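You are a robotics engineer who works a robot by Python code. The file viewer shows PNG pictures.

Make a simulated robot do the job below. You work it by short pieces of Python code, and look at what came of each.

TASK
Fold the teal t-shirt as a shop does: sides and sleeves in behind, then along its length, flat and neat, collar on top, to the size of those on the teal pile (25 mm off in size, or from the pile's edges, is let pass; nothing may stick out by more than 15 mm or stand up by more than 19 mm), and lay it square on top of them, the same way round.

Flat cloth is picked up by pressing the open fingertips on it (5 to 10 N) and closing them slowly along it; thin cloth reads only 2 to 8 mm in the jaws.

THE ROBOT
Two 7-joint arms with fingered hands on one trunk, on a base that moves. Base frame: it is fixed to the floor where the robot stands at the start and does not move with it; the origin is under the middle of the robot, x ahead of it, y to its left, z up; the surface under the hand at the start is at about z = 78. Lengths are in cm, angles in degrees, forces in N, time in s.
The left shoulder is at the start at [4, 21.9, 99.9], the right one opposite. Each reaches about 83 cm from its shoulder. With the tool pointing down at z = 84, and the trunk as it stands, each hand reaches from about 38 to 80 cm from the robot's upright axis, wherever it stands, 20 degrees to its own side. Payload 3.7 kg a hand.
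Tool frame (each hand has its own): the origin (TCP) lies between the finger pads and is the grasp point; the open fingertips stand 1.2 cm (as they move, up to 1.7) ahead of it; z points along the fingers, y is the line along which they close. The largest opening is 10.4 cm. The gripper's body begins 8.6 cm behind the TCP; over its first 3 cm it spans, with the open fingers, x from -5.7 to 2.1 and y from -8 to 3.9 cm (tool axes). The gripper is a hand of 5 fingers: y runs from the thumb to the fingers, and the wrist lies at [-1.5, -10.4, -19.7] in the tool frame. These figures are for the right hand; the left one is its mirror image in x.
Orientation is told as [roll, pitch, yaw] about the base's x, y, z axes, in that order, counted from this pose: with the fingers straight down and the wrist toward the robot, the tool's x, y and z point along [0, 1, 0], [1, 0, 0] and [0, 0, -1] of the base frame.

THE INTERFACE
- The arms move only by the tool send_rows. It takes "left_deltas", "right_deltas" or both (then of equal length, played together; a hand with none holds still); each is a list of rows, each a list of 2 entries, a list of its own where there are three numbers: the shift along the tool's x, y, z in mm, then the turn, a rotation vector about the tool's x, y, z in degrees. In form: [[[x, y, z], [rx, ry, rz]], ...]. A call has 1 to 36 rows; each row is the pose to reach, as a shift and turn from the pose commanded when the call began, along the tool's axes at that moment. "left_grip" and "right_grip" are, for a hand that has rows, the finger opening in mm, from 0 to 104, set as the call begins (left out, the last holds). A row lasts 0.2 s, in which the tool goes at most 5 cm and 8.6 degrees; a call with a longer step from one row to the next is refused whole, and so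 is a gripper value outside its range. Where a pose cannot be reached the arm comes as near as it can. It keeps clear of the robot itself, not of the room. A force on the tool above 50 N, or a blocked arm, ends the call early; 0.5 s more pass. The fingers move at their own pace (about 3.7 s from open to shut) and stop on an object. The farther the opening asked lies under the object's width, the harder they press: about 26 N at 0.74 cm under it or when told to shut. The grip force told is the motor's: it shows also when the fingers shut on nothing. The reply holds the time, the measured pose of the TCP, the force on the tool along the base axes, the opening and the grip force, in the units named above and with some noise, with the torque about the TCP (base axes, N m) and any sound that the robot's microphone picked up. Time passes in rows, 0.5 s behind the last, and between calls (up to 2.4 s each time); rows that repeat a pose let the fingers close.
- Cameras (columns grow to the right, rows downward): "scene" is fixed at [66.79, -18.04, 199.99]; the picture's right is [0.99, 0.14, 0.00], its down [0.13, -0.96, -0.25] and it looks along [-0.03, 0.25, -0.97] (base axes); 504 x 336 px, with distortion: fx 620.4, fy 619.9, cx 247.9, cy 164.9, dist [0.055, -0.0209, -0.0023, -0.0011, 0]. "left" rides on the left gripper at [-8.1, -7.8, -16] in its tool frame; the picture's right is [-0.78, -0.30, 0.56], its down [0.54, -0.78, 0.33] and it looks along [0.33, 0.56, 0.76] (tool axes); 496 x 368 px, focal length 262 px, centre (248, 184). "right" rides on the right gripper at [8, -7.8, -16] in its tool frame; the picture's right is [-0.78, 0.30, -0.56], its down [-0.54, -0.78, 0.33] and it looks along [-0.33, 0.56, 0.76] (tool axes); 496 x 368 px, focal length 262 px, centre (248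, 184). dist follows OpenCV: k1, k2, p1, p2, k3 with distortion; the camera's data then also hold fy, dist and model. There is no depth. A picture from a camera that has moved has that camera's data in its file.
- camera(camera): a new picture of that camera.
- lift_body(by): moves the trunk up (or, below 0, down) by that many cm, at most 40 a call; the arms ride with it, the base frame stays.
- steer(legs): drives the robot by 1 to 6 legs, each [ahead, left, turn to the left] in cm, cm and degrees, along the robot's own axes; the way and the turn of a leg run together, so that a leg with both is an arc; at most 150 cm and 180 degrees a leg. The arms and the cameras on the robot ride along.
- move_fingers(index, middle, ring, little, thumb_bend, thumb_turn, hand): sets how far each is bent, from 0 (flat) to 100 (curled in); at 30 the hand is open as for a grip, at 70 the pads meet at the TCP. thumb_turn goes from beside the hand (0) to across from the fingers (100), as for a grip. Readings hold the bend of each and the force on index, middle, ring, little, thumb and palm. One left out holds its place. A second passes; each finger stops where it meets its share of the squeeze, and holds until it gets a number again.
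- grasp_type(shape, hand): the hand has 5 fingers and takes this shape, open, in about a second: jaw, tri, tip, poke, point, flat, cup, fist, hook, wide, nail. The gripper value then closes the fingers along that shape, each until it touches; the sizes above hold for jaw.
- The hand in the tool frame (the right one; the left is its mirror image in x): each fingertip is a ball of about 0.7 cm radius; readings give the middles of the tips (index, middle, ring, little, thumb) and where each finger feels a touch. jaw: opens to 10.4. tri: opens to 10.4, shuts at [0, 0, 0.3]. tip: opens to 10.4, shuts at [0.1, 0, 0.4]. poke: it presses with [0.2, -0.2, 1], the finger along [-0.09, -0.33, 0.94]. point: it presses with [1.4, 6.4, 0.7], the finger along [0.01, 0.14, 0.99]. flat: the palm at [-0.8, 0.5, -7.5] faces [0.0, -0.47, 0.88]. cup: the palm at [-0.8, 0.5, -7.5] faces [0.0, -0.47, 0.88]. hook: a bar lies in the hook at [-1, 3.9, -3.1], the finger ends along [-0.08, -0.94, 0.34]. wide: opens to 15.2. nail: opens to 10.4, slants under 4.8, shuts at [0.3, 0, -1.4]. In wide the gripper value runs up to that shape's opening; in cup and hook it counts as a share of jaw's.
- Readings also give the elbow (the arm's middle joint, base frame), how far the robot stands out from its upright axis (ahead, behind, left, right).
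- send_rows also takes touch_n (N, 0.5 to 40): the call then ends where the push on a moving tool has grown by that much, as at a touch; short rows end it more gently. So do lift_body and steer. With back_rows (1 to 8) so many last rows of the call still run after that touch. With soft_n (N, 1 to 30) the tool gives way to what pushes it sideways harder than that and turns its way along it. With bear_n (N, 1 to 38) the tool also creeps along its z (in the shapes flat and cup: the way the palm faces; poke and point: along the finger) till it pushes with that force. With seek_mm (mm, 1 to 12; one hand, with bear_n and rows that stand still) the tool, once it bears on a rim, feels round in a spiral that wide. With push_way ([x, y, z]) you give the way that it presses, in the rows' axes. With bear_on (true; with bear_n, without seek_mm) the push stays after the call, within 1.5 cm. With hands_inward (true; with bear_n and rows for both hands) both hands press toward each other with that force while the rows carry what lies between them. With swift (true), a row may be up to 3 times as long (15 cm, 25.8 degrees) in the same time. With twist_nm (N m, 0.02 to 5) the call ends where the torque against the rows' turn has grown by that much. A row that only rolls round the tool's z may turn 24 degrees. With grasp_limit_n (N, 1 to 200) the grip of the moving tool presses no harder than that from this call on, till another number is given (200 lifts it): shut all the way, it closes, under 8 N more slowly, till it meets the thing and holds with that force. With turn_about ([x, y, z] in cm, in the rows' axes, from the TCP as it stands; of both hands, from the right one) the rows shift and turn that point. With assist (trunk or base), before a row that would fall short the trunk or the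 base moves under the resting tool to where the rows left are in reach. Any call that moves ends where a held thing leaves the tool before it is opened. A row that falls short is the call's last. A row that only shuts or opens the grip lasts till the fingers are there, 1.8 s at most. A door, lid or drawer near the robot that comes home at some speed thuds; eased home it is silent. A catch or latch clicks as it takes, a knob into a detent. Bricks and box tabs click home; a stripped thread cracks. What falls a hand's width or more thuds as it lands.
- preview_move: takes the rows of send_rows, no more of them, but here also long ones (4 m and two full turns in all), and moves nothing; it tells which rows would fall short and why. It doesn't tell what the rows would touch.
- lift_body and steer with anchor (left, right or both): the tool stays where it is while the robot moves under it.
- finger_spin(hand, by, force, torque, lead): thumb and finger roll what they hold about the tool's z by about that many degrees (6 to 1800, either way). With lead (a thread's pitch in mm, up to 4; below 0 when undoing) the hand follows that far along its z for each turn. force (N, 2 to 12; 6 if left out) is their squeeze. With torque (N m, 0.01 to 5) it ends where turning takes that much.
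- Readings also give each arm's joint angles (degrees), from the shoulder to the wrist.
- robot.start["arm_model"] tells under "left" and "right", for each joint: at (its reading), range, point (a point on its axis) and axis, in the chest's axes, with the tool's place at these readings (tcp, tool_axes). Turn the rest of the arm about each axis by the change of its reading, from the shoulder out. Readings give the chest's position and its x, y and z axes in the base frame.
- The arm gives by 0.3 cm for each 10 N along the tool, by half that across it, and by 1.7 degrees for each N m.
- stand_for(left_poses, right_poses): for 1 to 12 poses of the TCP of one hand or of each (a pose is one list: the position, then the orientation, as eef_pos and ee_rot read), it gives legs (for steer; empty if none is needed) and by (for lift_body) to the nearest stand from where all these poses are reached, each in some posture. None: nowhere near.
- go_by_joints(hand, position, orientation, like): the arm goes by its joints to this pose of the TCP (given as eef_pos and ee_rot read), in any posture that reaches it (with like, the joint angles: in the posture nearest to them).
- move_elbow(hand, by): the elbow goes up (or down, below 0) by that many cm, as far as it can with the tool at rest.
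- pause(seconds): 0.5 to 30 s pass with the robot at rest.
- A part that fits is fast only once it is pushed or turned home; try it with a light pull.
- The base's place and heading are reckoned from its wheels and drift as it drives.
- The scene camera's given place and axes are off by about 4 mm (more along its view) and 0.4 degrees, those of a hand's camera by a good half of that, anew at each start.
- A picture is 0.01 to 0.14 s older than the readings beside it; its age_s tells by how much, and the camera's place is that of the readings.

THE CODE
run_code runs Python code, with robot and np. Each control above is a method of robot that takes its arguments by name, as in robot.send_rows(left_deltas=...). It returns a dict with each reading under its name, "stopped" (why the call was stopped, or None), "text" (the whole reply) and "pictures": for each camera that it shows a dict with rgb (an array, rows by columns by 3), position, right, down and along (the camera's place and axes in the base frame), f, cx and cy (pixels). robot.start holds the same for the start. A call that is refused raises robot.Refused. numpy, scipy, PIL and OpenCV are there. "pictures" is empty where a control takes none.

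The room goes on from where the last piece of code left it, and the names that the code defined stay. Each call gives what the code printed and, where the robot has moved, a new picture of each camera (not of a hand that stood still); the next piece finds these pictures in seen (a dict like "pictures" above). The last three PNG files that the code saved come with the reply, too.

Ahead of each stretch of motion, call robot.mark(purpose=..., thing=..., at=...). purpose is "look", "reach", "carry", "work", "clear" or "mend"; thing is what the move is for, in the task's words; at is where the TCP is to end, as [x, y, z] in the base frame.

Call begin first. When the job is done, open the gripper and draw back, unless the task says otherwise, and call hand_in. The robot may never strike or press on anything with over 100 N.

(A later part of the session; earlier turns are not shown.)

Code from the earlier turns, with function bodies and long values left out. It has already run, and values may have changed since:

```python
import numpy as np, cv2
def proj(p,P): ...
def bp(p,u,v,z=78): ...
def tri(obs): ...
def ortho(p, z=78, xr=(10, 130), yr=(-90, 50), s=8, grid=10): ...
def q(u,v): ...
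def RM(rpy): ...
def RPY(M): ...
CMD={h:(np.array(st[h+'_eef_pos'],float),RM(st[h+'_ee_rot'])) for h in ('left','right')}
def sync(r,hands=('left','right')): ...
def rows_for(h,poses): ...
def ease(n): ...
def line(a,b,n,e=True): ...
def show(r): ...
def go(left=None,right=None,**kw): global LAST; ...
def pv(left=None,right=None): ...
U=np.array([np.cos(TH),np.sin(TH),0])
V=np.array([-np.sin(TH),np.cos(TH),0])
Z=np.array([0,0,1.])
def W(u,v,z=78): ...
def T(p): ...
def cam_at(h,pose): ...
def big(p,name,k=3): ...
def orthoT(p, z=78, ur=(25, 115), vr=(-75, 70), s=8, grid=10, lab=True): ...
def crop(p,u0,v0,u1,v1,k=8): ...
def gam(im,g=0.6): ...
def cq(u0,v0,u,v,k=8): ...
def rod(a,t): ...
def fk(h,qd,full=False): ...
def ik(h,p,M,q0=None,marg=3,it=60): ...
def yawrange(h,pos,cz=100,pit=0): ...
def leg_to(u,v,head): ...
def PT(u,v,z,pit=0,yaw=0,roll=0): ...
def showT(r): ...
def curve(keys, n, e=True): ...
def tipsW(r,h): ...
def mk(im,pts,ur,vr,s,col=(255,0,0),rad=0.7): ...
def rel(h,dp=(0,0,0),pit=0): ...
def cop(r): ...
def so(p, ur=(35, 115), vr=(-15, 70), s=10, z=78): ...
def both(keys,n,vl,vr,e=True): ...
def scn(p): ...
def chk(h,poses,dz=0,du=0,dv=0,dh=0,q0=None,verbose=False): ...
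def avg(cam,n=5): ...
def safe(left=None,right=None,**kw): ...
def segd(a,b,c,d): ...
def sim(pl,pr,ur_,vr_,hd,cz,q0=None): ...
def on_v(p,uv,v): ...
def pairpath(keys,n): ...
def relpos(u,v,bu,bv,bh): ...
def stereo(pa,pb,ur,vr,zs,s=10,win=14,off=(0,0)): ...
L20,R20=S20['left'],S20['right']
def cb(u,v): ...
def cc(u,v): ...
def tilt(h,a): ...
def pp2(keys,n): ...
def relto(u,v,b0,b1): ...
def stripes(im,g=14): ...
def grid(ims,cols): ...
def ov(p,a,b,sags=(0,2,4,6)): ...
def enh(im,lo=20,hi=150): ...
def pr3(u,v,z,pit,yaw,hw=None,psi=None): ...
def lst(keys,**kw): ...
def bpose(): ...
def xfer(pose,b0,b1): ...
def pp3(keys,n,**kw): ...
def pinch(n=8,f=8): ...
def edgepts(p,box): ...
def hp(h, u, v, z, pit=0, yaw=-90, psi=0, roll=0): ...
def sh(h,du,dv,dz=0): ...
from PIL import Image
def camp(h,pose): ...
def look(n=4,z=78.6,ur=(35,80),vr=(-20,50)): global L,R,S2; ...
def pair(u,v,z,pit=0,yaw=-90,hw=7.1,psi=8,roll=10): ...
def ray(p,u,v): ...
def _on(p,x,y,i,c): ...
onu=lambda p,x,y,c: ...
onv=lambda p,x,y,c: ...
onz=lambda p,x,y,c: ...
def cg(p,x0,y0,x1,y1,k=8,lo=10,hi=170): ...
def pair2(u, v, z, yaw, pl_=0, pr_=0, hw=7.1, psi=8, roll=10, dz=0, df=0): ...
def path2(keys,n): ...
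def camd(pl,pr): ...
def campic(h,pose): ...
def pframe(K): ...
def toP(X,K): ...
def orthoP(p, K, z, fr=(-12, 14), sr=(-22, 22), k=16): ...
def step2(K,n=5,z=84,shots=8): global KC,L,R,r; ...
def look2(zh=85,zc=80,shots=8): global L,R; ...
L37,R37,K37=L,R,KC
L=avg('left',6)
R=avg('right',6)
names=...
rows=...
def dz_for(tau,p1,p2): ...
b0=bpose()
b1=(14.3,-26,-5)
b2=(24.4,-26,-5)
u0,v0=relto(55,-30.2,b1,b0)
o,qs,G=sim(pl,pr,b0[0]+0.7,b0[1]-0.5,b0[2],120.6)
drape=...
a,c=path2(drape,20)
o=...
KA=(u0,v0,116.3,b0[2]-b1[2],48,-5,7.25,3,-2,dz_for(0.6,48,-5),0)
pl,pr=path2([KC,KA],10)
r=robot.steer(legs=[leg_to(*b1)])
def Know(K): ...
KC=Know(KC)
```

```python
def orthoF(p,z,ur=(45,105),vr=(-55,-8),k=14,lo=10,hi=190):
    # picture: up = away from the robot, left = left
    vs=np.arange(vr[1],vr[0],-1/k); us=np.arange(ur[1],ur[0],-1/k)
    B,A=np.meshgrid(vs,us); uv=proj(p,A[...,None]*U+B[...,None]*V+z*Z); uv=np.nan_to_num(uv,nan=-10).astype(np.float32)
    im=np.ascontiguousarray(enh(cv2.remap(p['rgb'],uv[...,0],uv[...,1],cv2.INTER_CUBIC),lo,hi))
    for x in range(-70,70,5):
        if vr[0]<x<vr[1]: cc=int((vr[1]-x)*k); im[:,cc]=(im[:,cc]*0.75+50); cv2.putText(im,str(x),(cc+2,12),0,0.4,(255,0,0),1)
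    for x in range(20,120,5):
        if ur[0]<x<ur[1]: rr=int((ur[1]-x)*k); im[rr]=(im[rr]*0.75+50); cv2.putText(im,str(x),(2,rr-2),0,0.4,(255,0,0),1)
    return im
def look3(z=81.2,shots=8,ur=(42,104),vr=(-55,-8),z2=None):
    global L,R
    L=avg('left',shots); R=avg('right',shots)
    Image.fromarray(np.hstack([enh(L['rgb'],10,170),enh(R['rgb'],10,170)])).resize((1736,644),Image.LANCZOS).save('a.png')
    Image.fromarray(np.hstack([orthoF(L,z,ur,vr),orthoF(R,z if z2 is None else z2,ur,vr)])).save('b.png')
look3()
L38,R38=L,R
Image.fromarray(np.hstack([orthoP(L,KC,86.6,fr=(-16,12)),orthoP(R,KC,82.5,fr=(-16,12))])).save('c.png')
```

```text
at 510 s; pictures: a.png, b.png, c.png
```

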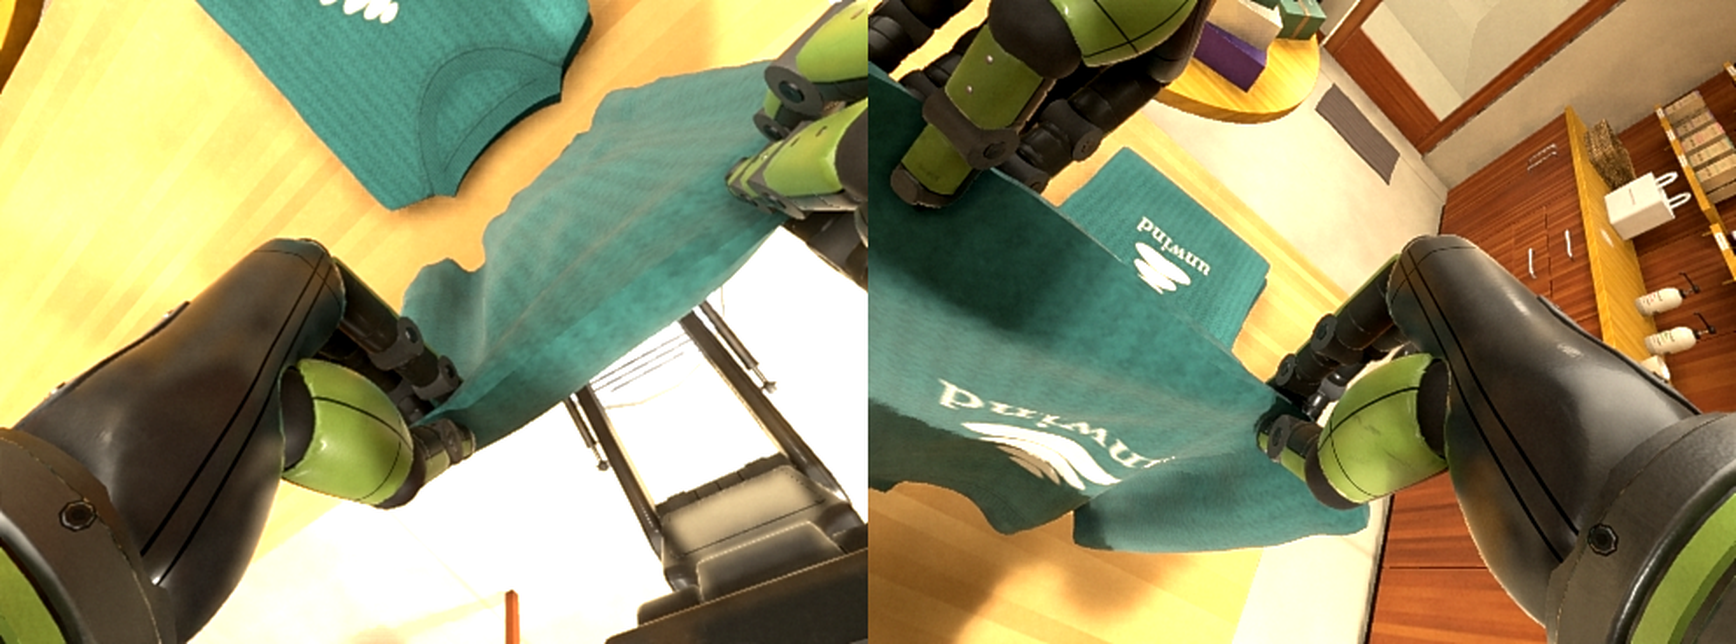

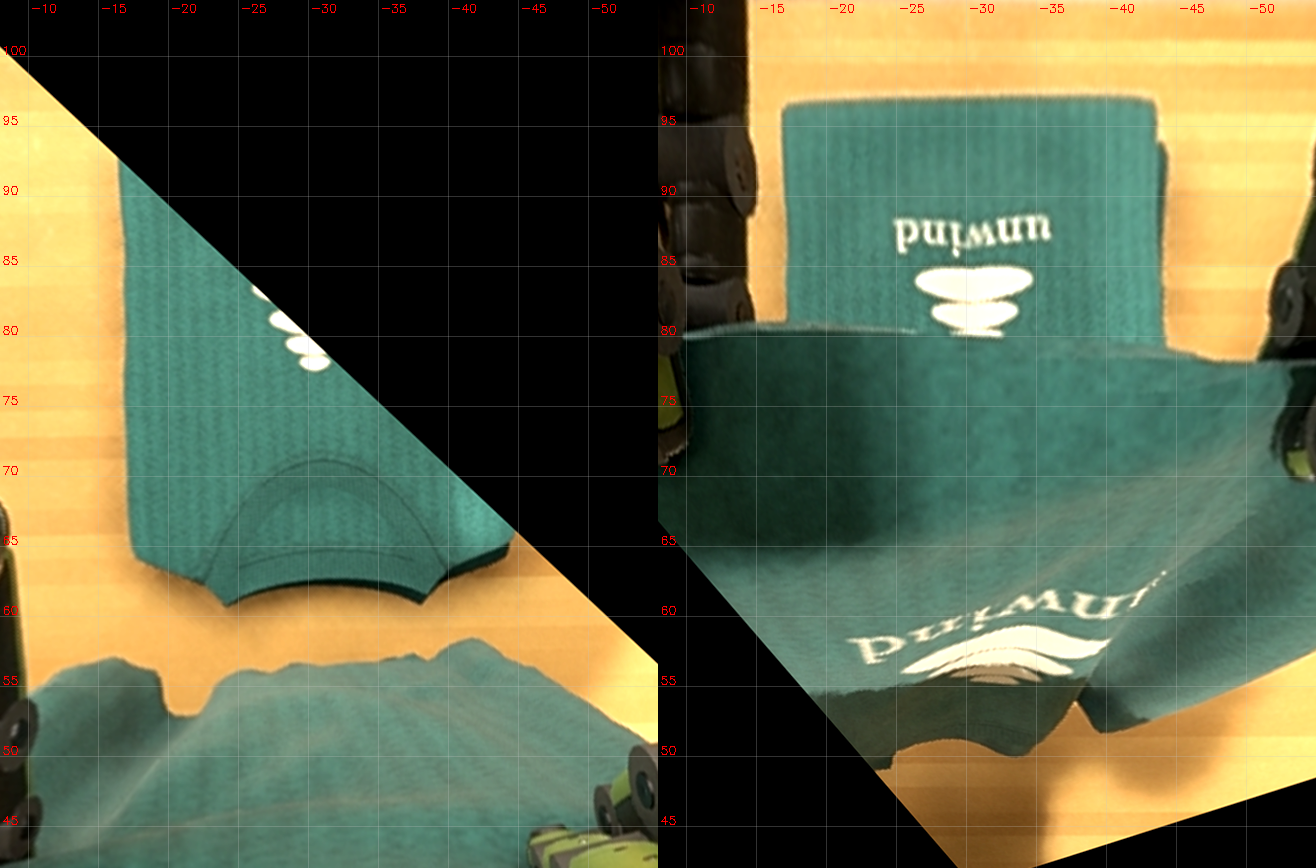

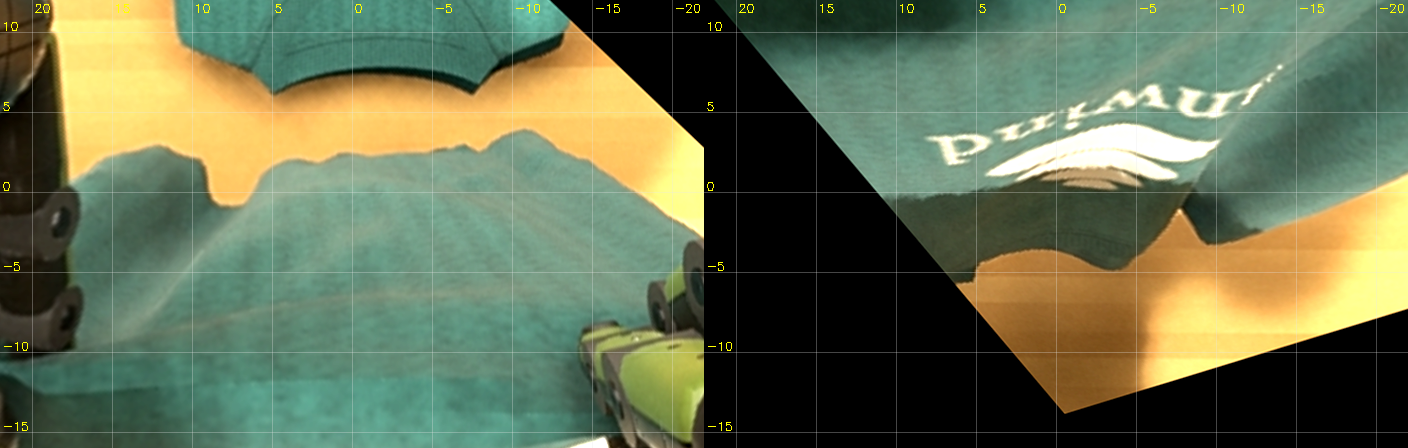

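```python
robot.mark(purpose="carry",thing="teal t-shirt, onto the teal pile",at=W(65.5,-24,111.5).round(1).tolist())
K=(55.8,-31.4,116.6,1.0,48,-5,7.25,3,-2,dz_for(-0.8,48,-5),0)
pl,pr=path2([KC,K],4); r=safe(pl,pr); KC=K
r=robot.lift_body(by=-4.2); LAST=r; sync(r)
r=robot.steer(legs=[leg_to(24.3,-26.1,-4.3)]); LAST=r; sync(r); showT(r)
KC=Know(KC); print(np.round(KC,2))
look3(z=82.3,z2=79,ur=(45,104))
```

```text
t 515.6 stopped None
left [ 65.39 -24.22 111.2 ] [-1.  48.  -3.2] F [-0.5 -0.5 -0.6] gap 0.0 gf 26.6 ff [0.0, 0.0, 0.0, 0.1, 0.1, 0.0] q [112.8, 20.8, -94.5, 80.4, 120.4, -101.6, 63.4] elb [ 58.   3. 128.]
right [ 65.69 -38.65 113.32] [-2.3 -4.8  4.2] F [ 0.3  1.4 -0.1] gap 0.0 gf 25.8 ff [0.0, 0.1, 0.0, 0.0, 0.0, 0.0] q [116.7, 39.4, -84.8, 123.9, -101.8, 88.9, -104.0] elb [ 48. -69. 128.]
base [ 24.1 -26.7] -4.2 chest [ 24.5 -26.4 116.4] out [54.0, 34.0, 38.0, 47.0]
[ 65.54 -31.43 112.26   1.21  48.    -5.     7.22   3.    -2.    -2.12
   0.  ]
at 518 s; pictures: scene, right, left, a.png, b.png
```

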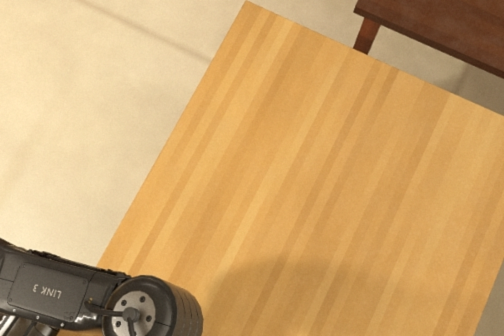

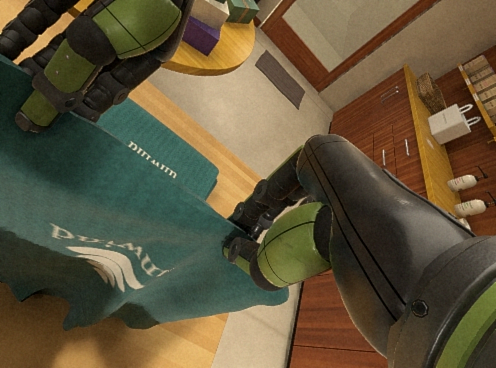

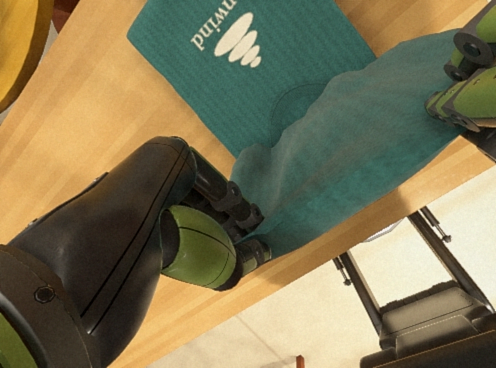

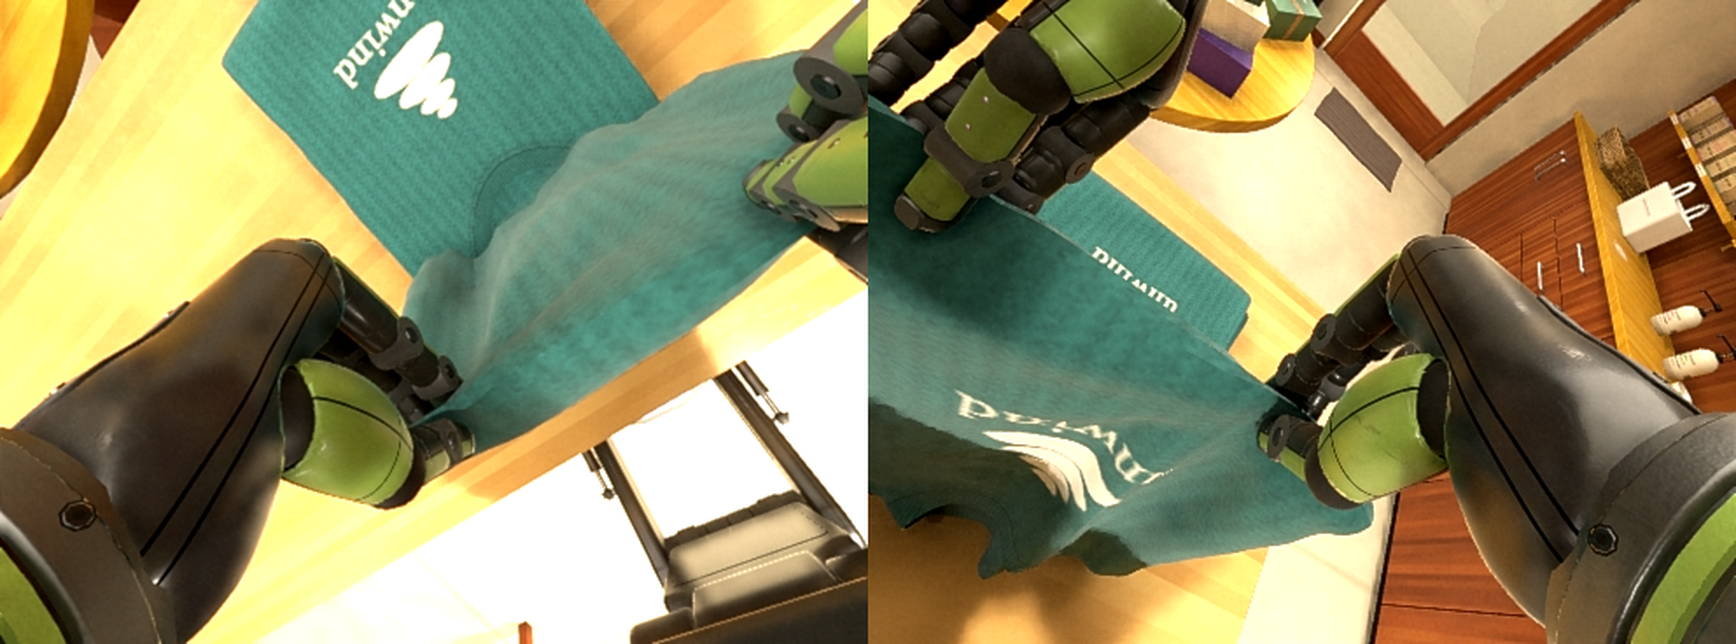

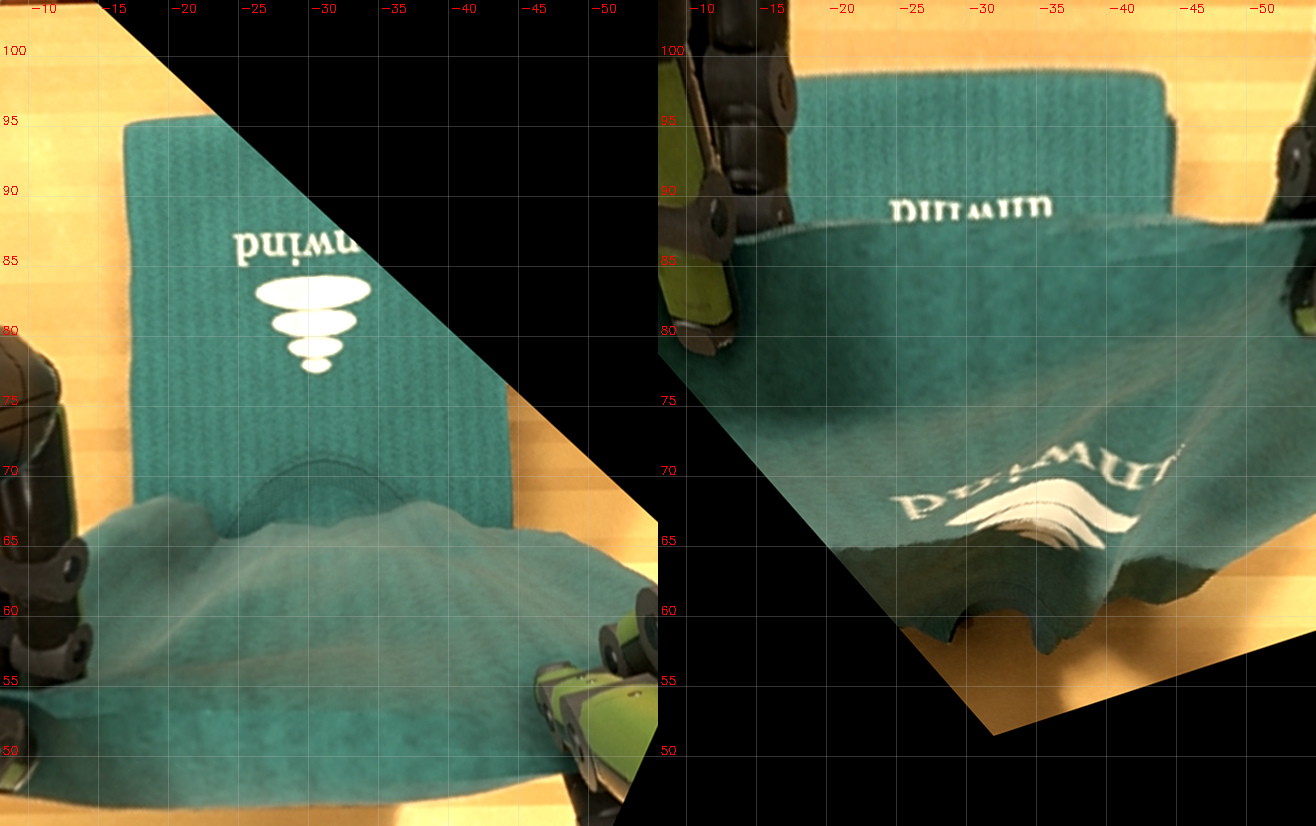

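```python
L39,R39=L,R
Image.fromarray(cg(R,0,200,240,368,6,5,110)).save('a.png')
Image.fromarray(cg(L,210,10,496,260,4,15,140)).save('b.png')
print(toP(R['position'],KC),toP(L['position'],KC))
```

```text
[ -9.7   1.1 128.2] [  6.   -1.1 127.8]
at 518 s; pictures: a.png, b.png
```

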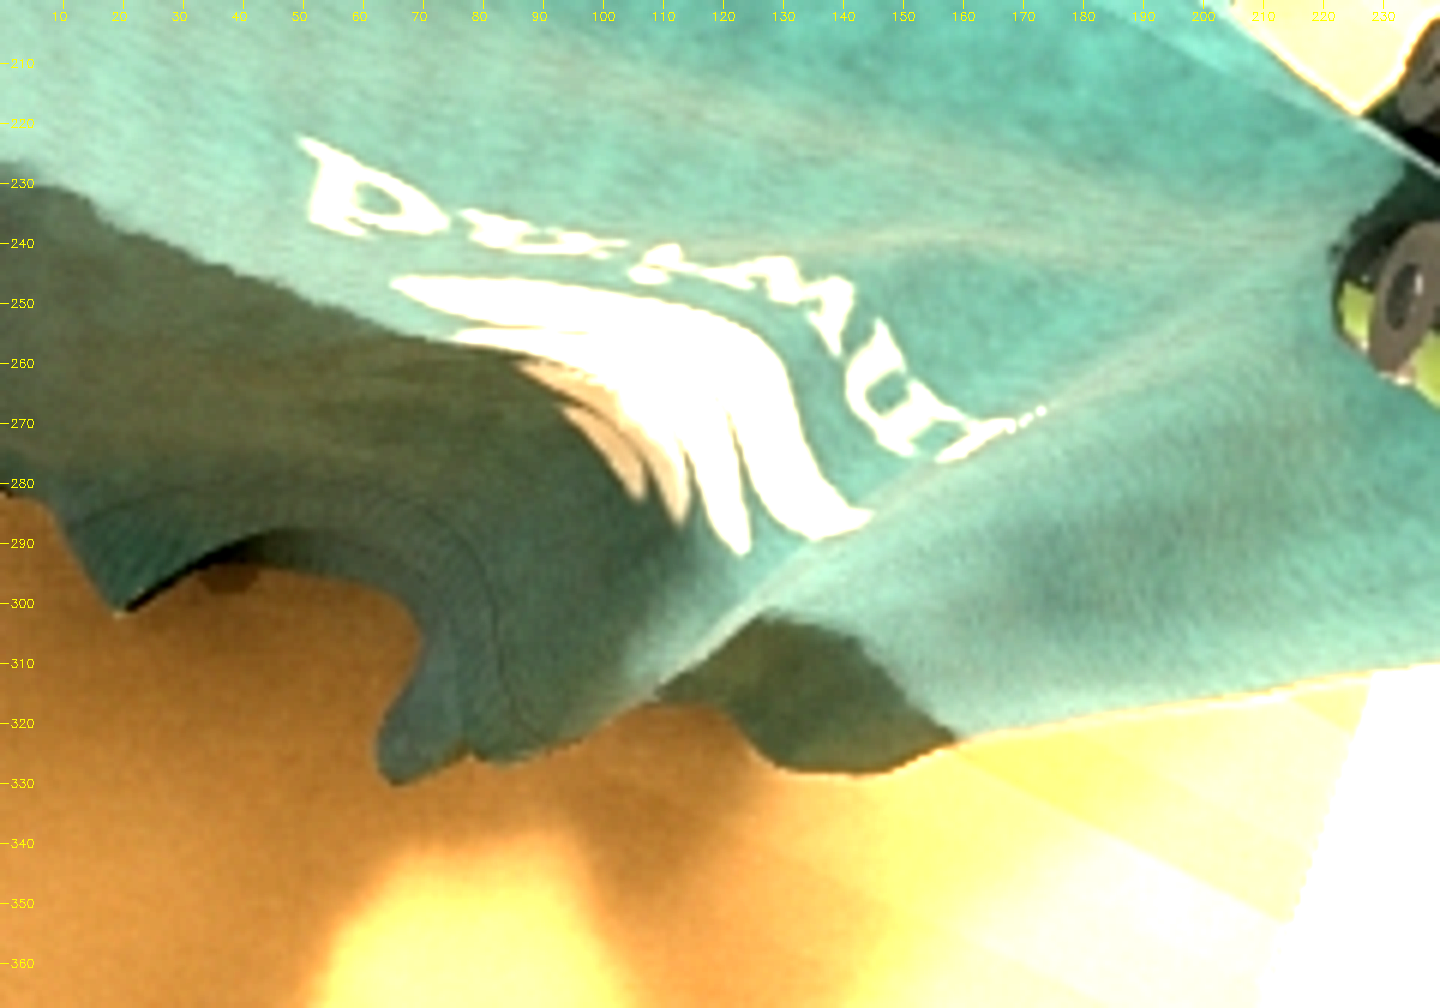

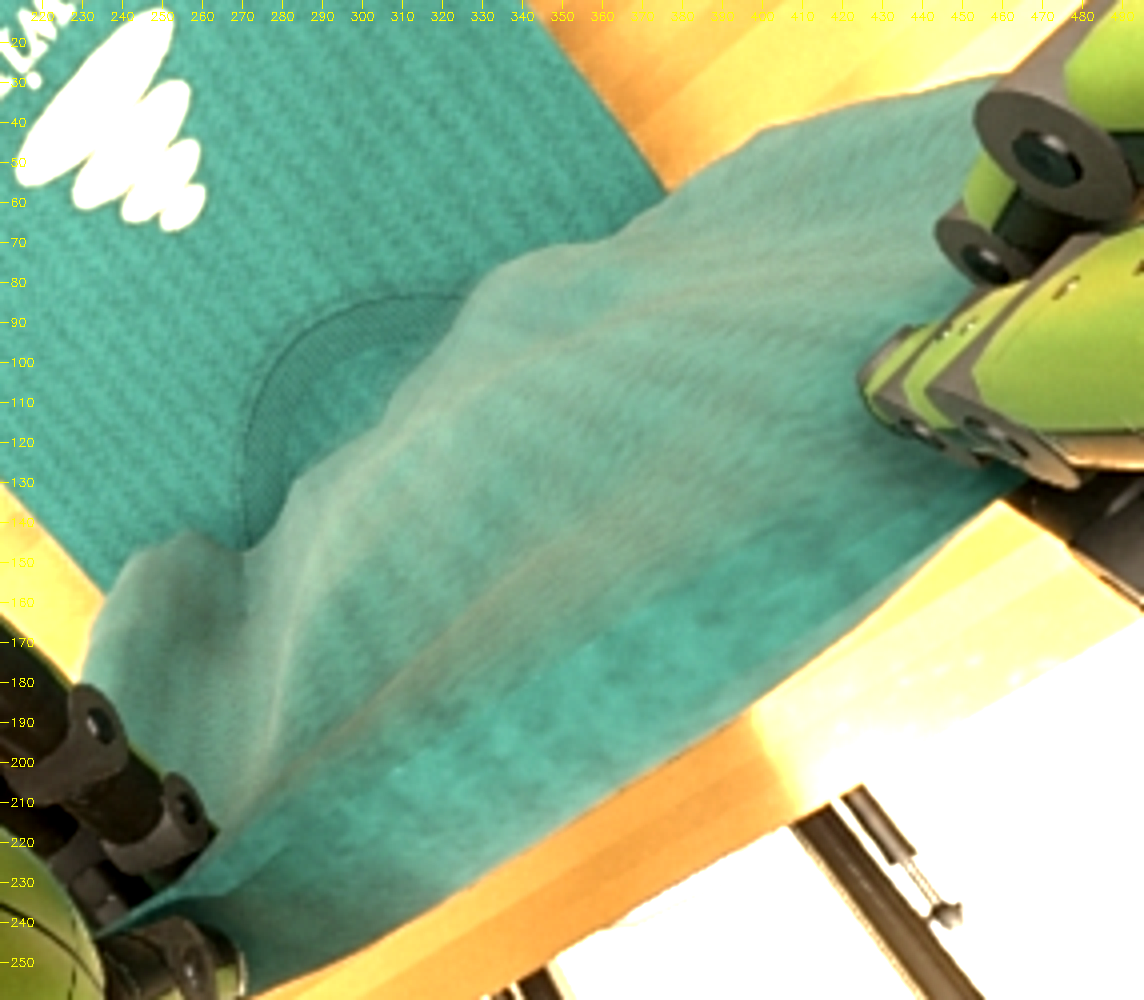

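```python
robot.mark(purpose="carry",thing="teal t-shirt, laying it on the teal pile",at=W(72.5,-23.7,105).round(1).tolist())
k1=(66.8,-30.9,110.3,1.0,48,-5,7.25,3,-2,dz_for(-0.55,48,-5),0)
k2=(72.5,-30.8,105.8,1.0,47,0,7.25,3,-2,dz_for(-0.3,47,0),0)
pl,pr=path2([KC,k1,k2],12); r=safe(pl,pr); showT(r); KC=k2
look3(z=82,z2=81,ur=(45,104))
L40,R40=L,R
```

```text
t 521.5 stopped None
left [ 72.41 -23.62 105.09] [-0.8 47.  -3.1] F [-0.2 -0.5 -0.8] gap 0.0 gf 25.8 ff [0.1, 0.0, 0.0, 0.1, 0.0, 0.1] q [104.9, 16.2, -97.1, 65.1, 112.2, -99.2, 51.1] elb [ 60.  -0. 124.]
right [ 72.69 -38.1  106.55] [-2.1 -0.1  3.9] F [ 0.3  1.4 -0.4] gap 0.0 gf 26.0 ff [0.0, 0.1, 0.1, 0.0, 0.0, 0.0] q [106.9, 34.7, -90.9, 110.9, -109.3, 81.3, -110.6] elb [ 51. -67. 124.]
base [ 24.1 -26.7] -4.2 chest [ 24.4 -26.4 116.4] out [61.0, 34.0, 36.0, 44.0]
at 522 s; pictures: scene, right, left, a.png, b.png
```

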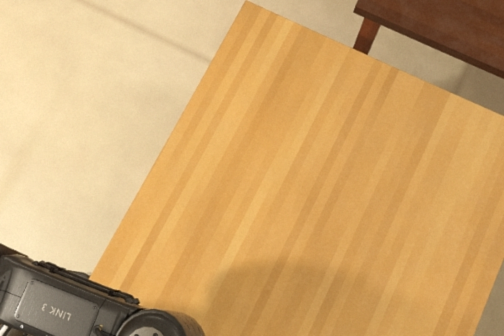

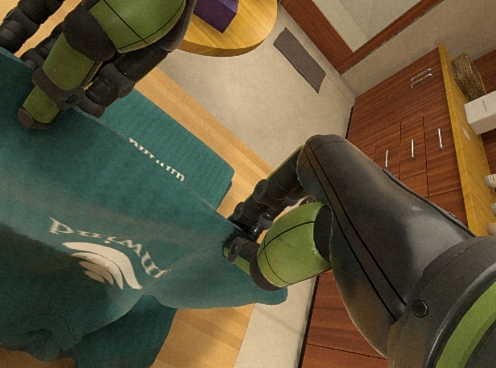

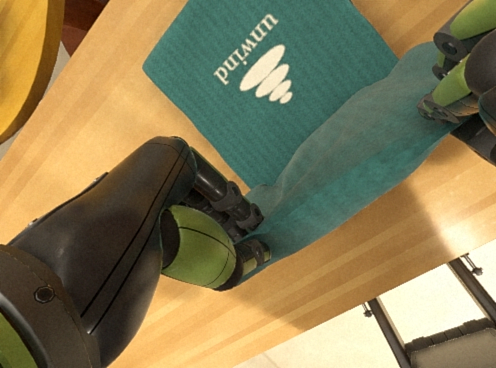

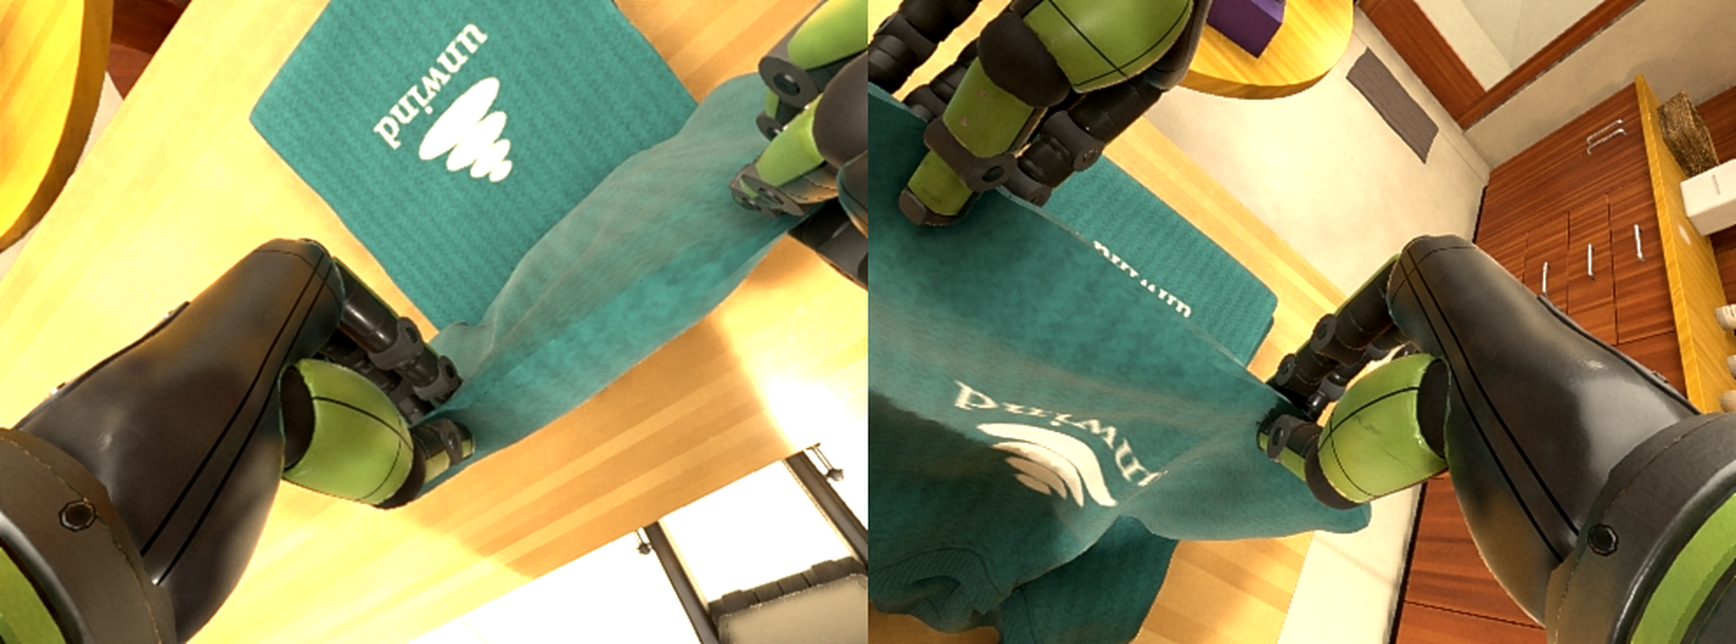

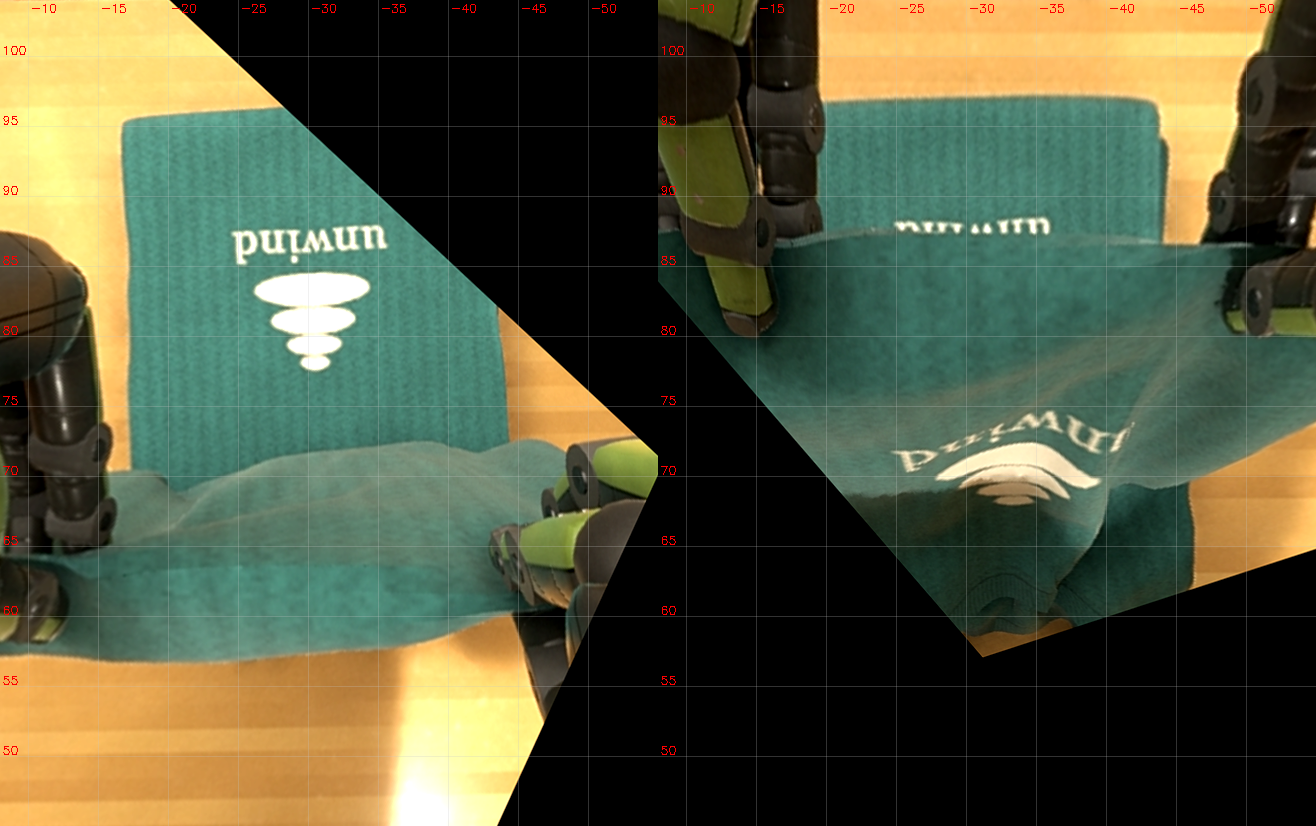

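```python
R=avg('right',14)
Image.fromarray(cg(R,0,240,200,368,8,5,85)).save('a.png')
```

```text
at 522 s; pictures: a.png
```

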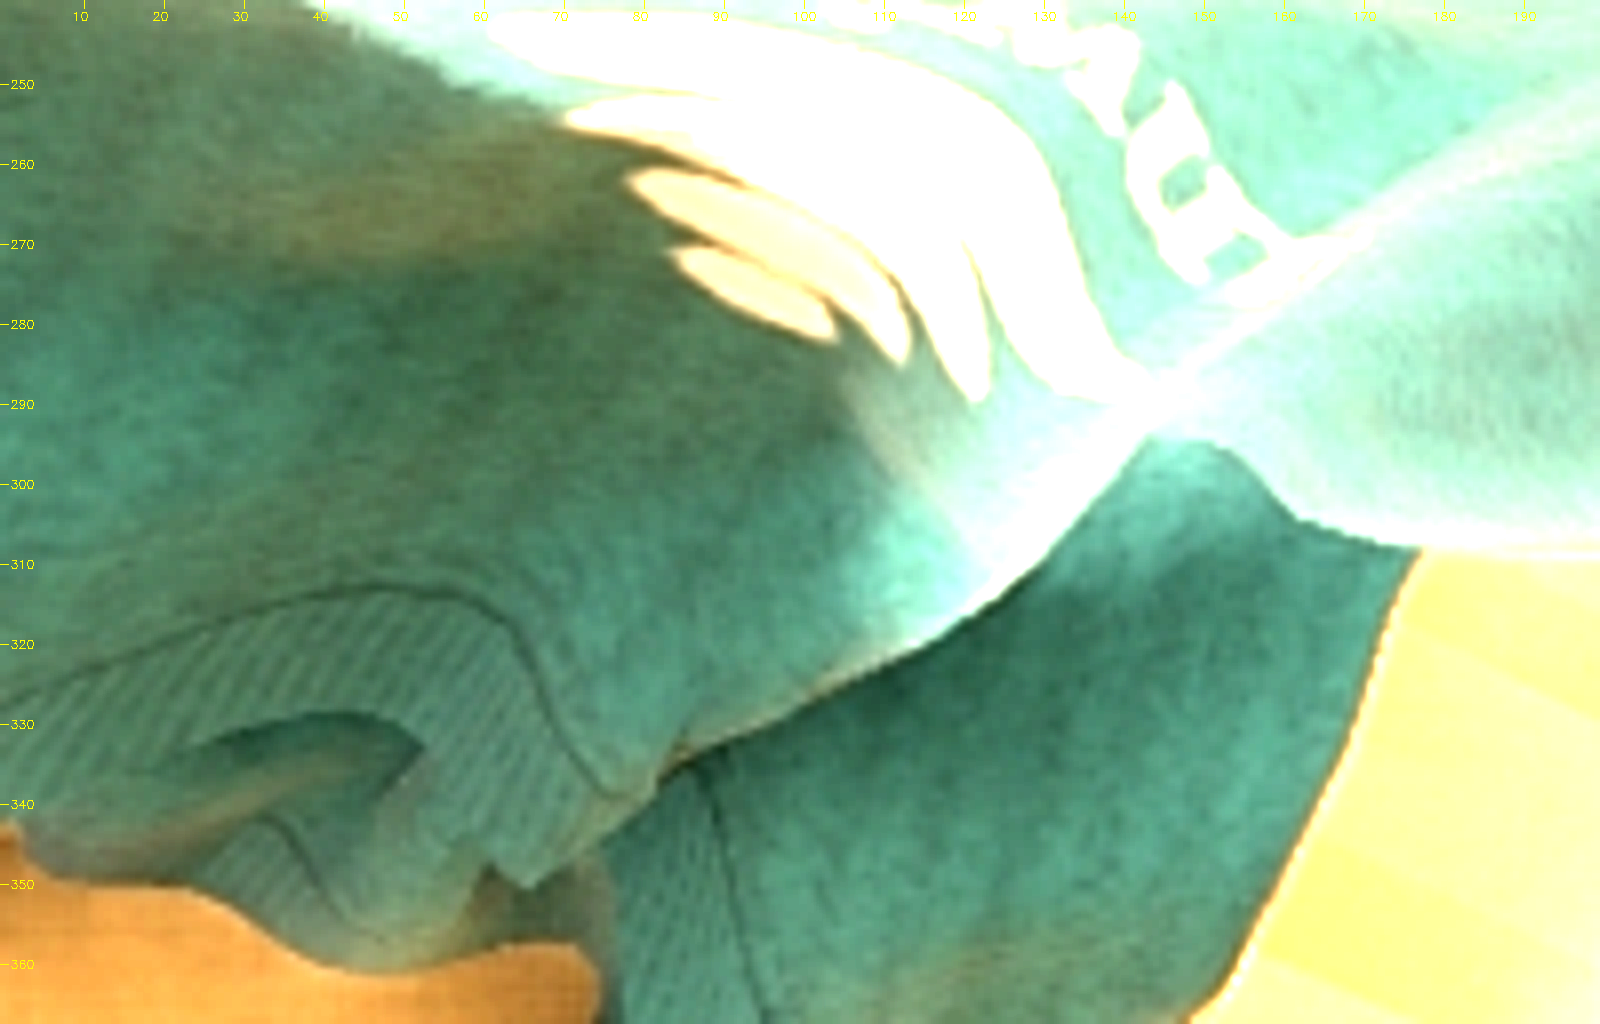

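```python
k3=(77.8,-30.7,103.8,1.0,45,22,7.25,3,-2,dz_for(1.3,45,22),0.5)
pl,pr=path2([KC,k3],10); print(min(camd(pl,pr))); r=safe(pl,pr); showT(r); KC=k3
look3(z=82,z2=82,ur=(45,104))
L41,R41=L,R
```

```text
7.7
t 524.1 stopped None
left [ 77.89 -23.57 104.28] [-0.9 45.3 -3.3] F [-0.6 -0.6 -1. ] gap 0.0 gf 26.0 ff [0.0, 0.0, 0.1, 0.0, 0.0, 0.1] q [103.0, 8.1, -99.1, 44.8, 109.8, -100.0, 38.5] elb [ 61.  -5. 123.]
right [ 77.63 -37.99 103.4 ] [-0.9 22.   4.1] F [0.3 1.4 0. ] gap 0.0 gf 25.6 ff [0.0, 0.0, 0.1, 0.0, 0.1, 0.0] q [101.6, 22.0, -90.7, 76.8, -91.9, 86.2, -133.8] elb [ 55. -61. 122.]
base [ 24.1 -26.7] -4.2 chest [ 24.5 -26.4 116.3] out [65.0, 34.0, 31.0, 38.0]
at 524 s; pictures: scene, right, left, a.png, b.png
```

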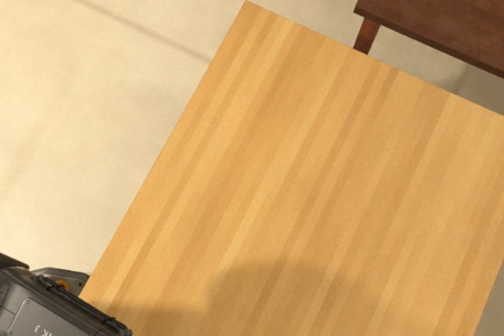

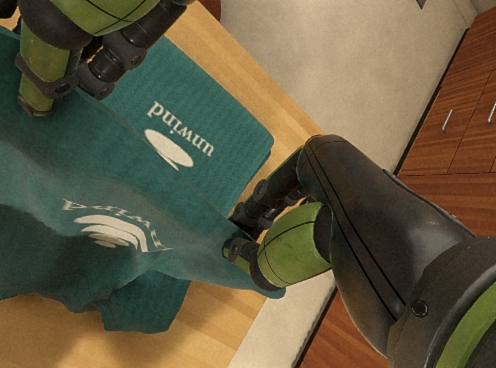

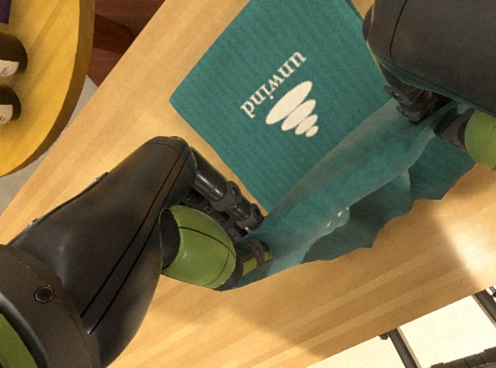

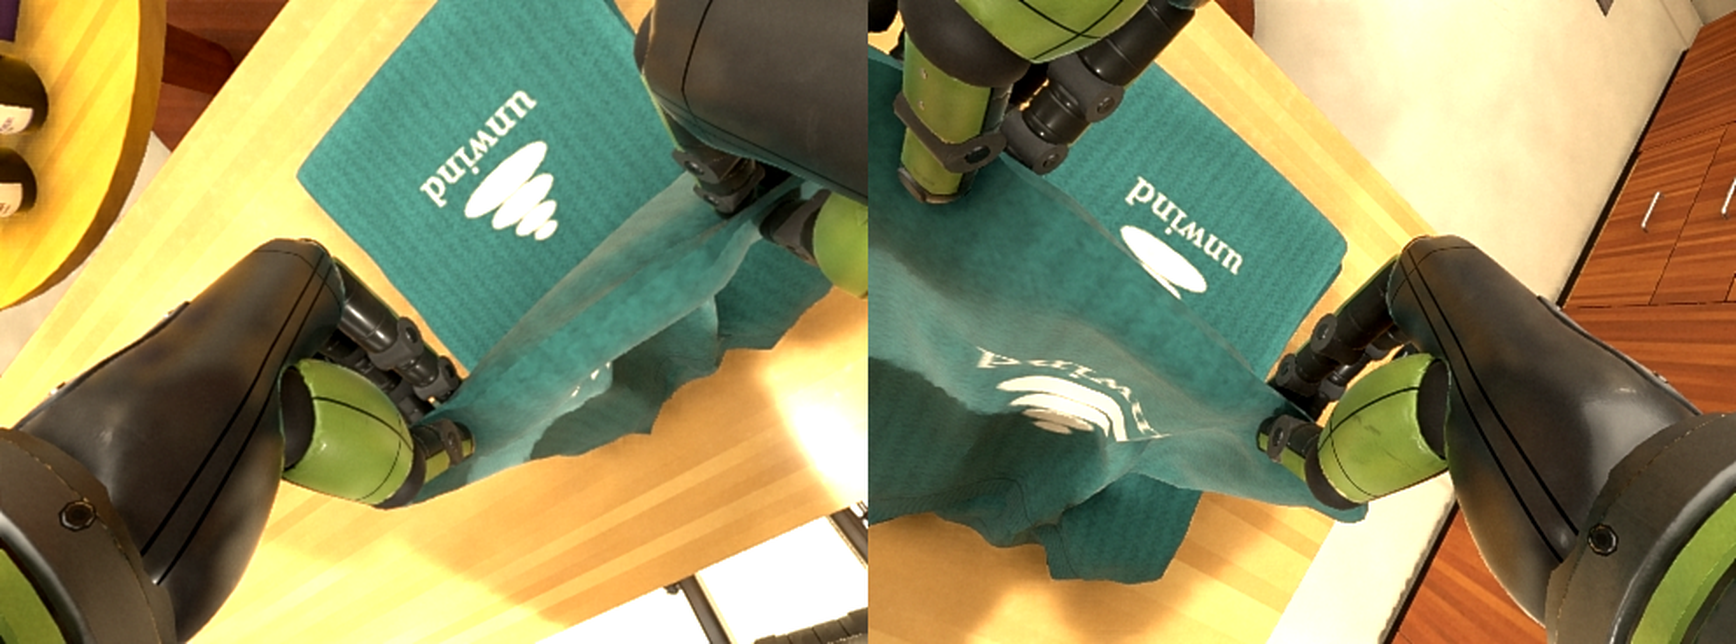

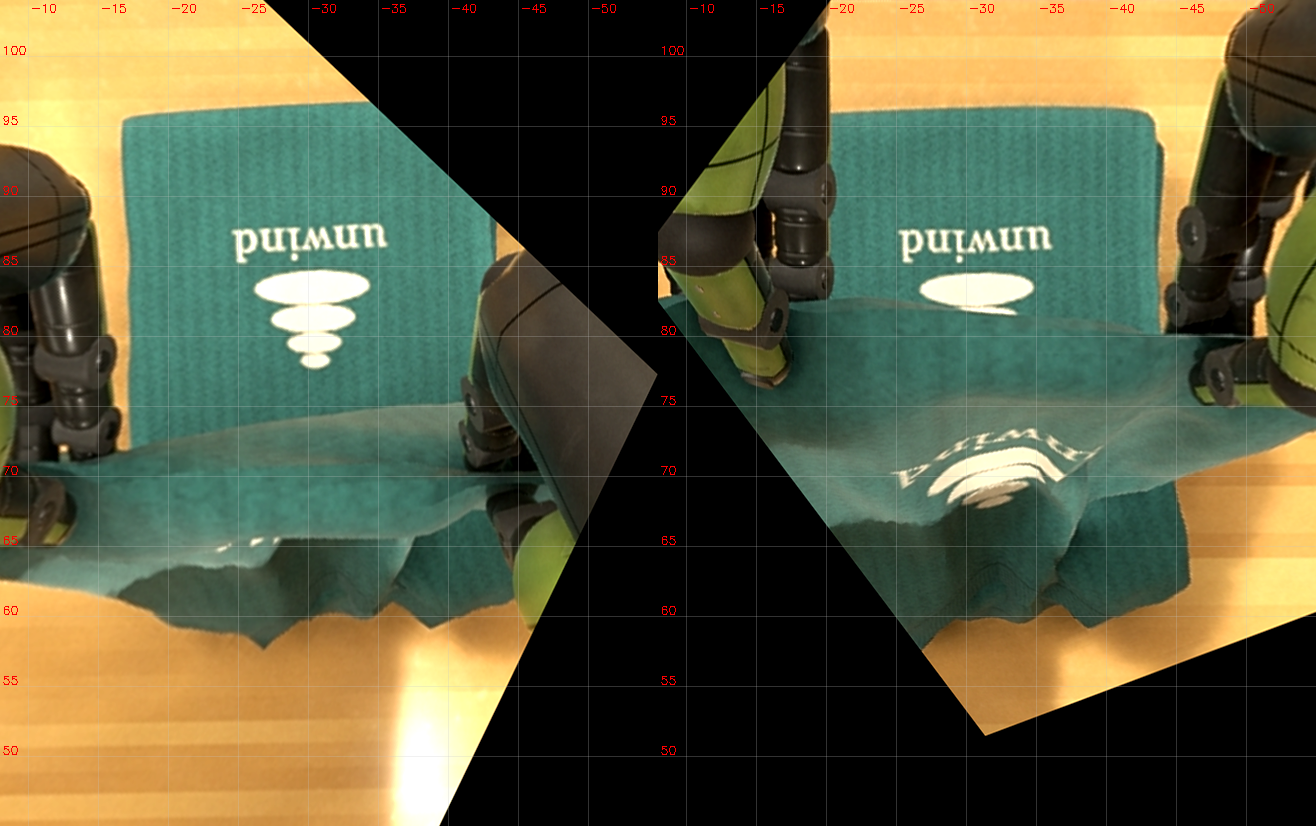

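```python
k4=(84.5,-30.5,101.3,1.0,36,15,7.25,3,-2,dz_for(1.2,36,15),1.3)
pl,pr=path2([KC,k4],10); print(min(camd(pl,pr))); r=safe(pl,pr); showT(r); KC=k4
look3(z=82,z2=82,ur=(45,104))
L42,R42=L,R
```

```text
7.8
t 527.4 stopped None
left [ 85.13 -23.39 101.77] [-0.1 35.9 -2.7] F [-0.3 -0.  -0.8] gap 0.0 gf 26.0 ff [0.1, 0.0, 0.0, 0.1, 0.0, 0.0] q [98.7, -7.6, -104.2, 9.5, 106.2, -94.7, 18.5] elb [ 60. -13. 120.]
right [ 84.   -37.89 100.96] [-1.1 15.4  4. ] F [0.  1.5 0. ] gap 0.0 gf 25.6 ff [0.1, 0.0, 0.0, 0.0, 0.0, 0.0] q [98.5, 17.0, -91.9, 65.1, -97.7, 77.8, -139.5] elb [ 56. -58. 121.]
base [ 24.1 -26.7] -4.2 chest [ 24.5 -26.4 116.2] out [69.0, 34.0, 28.0, 36.0]
at 535 s; pictures: scene, right, left, a.png, b.png
```

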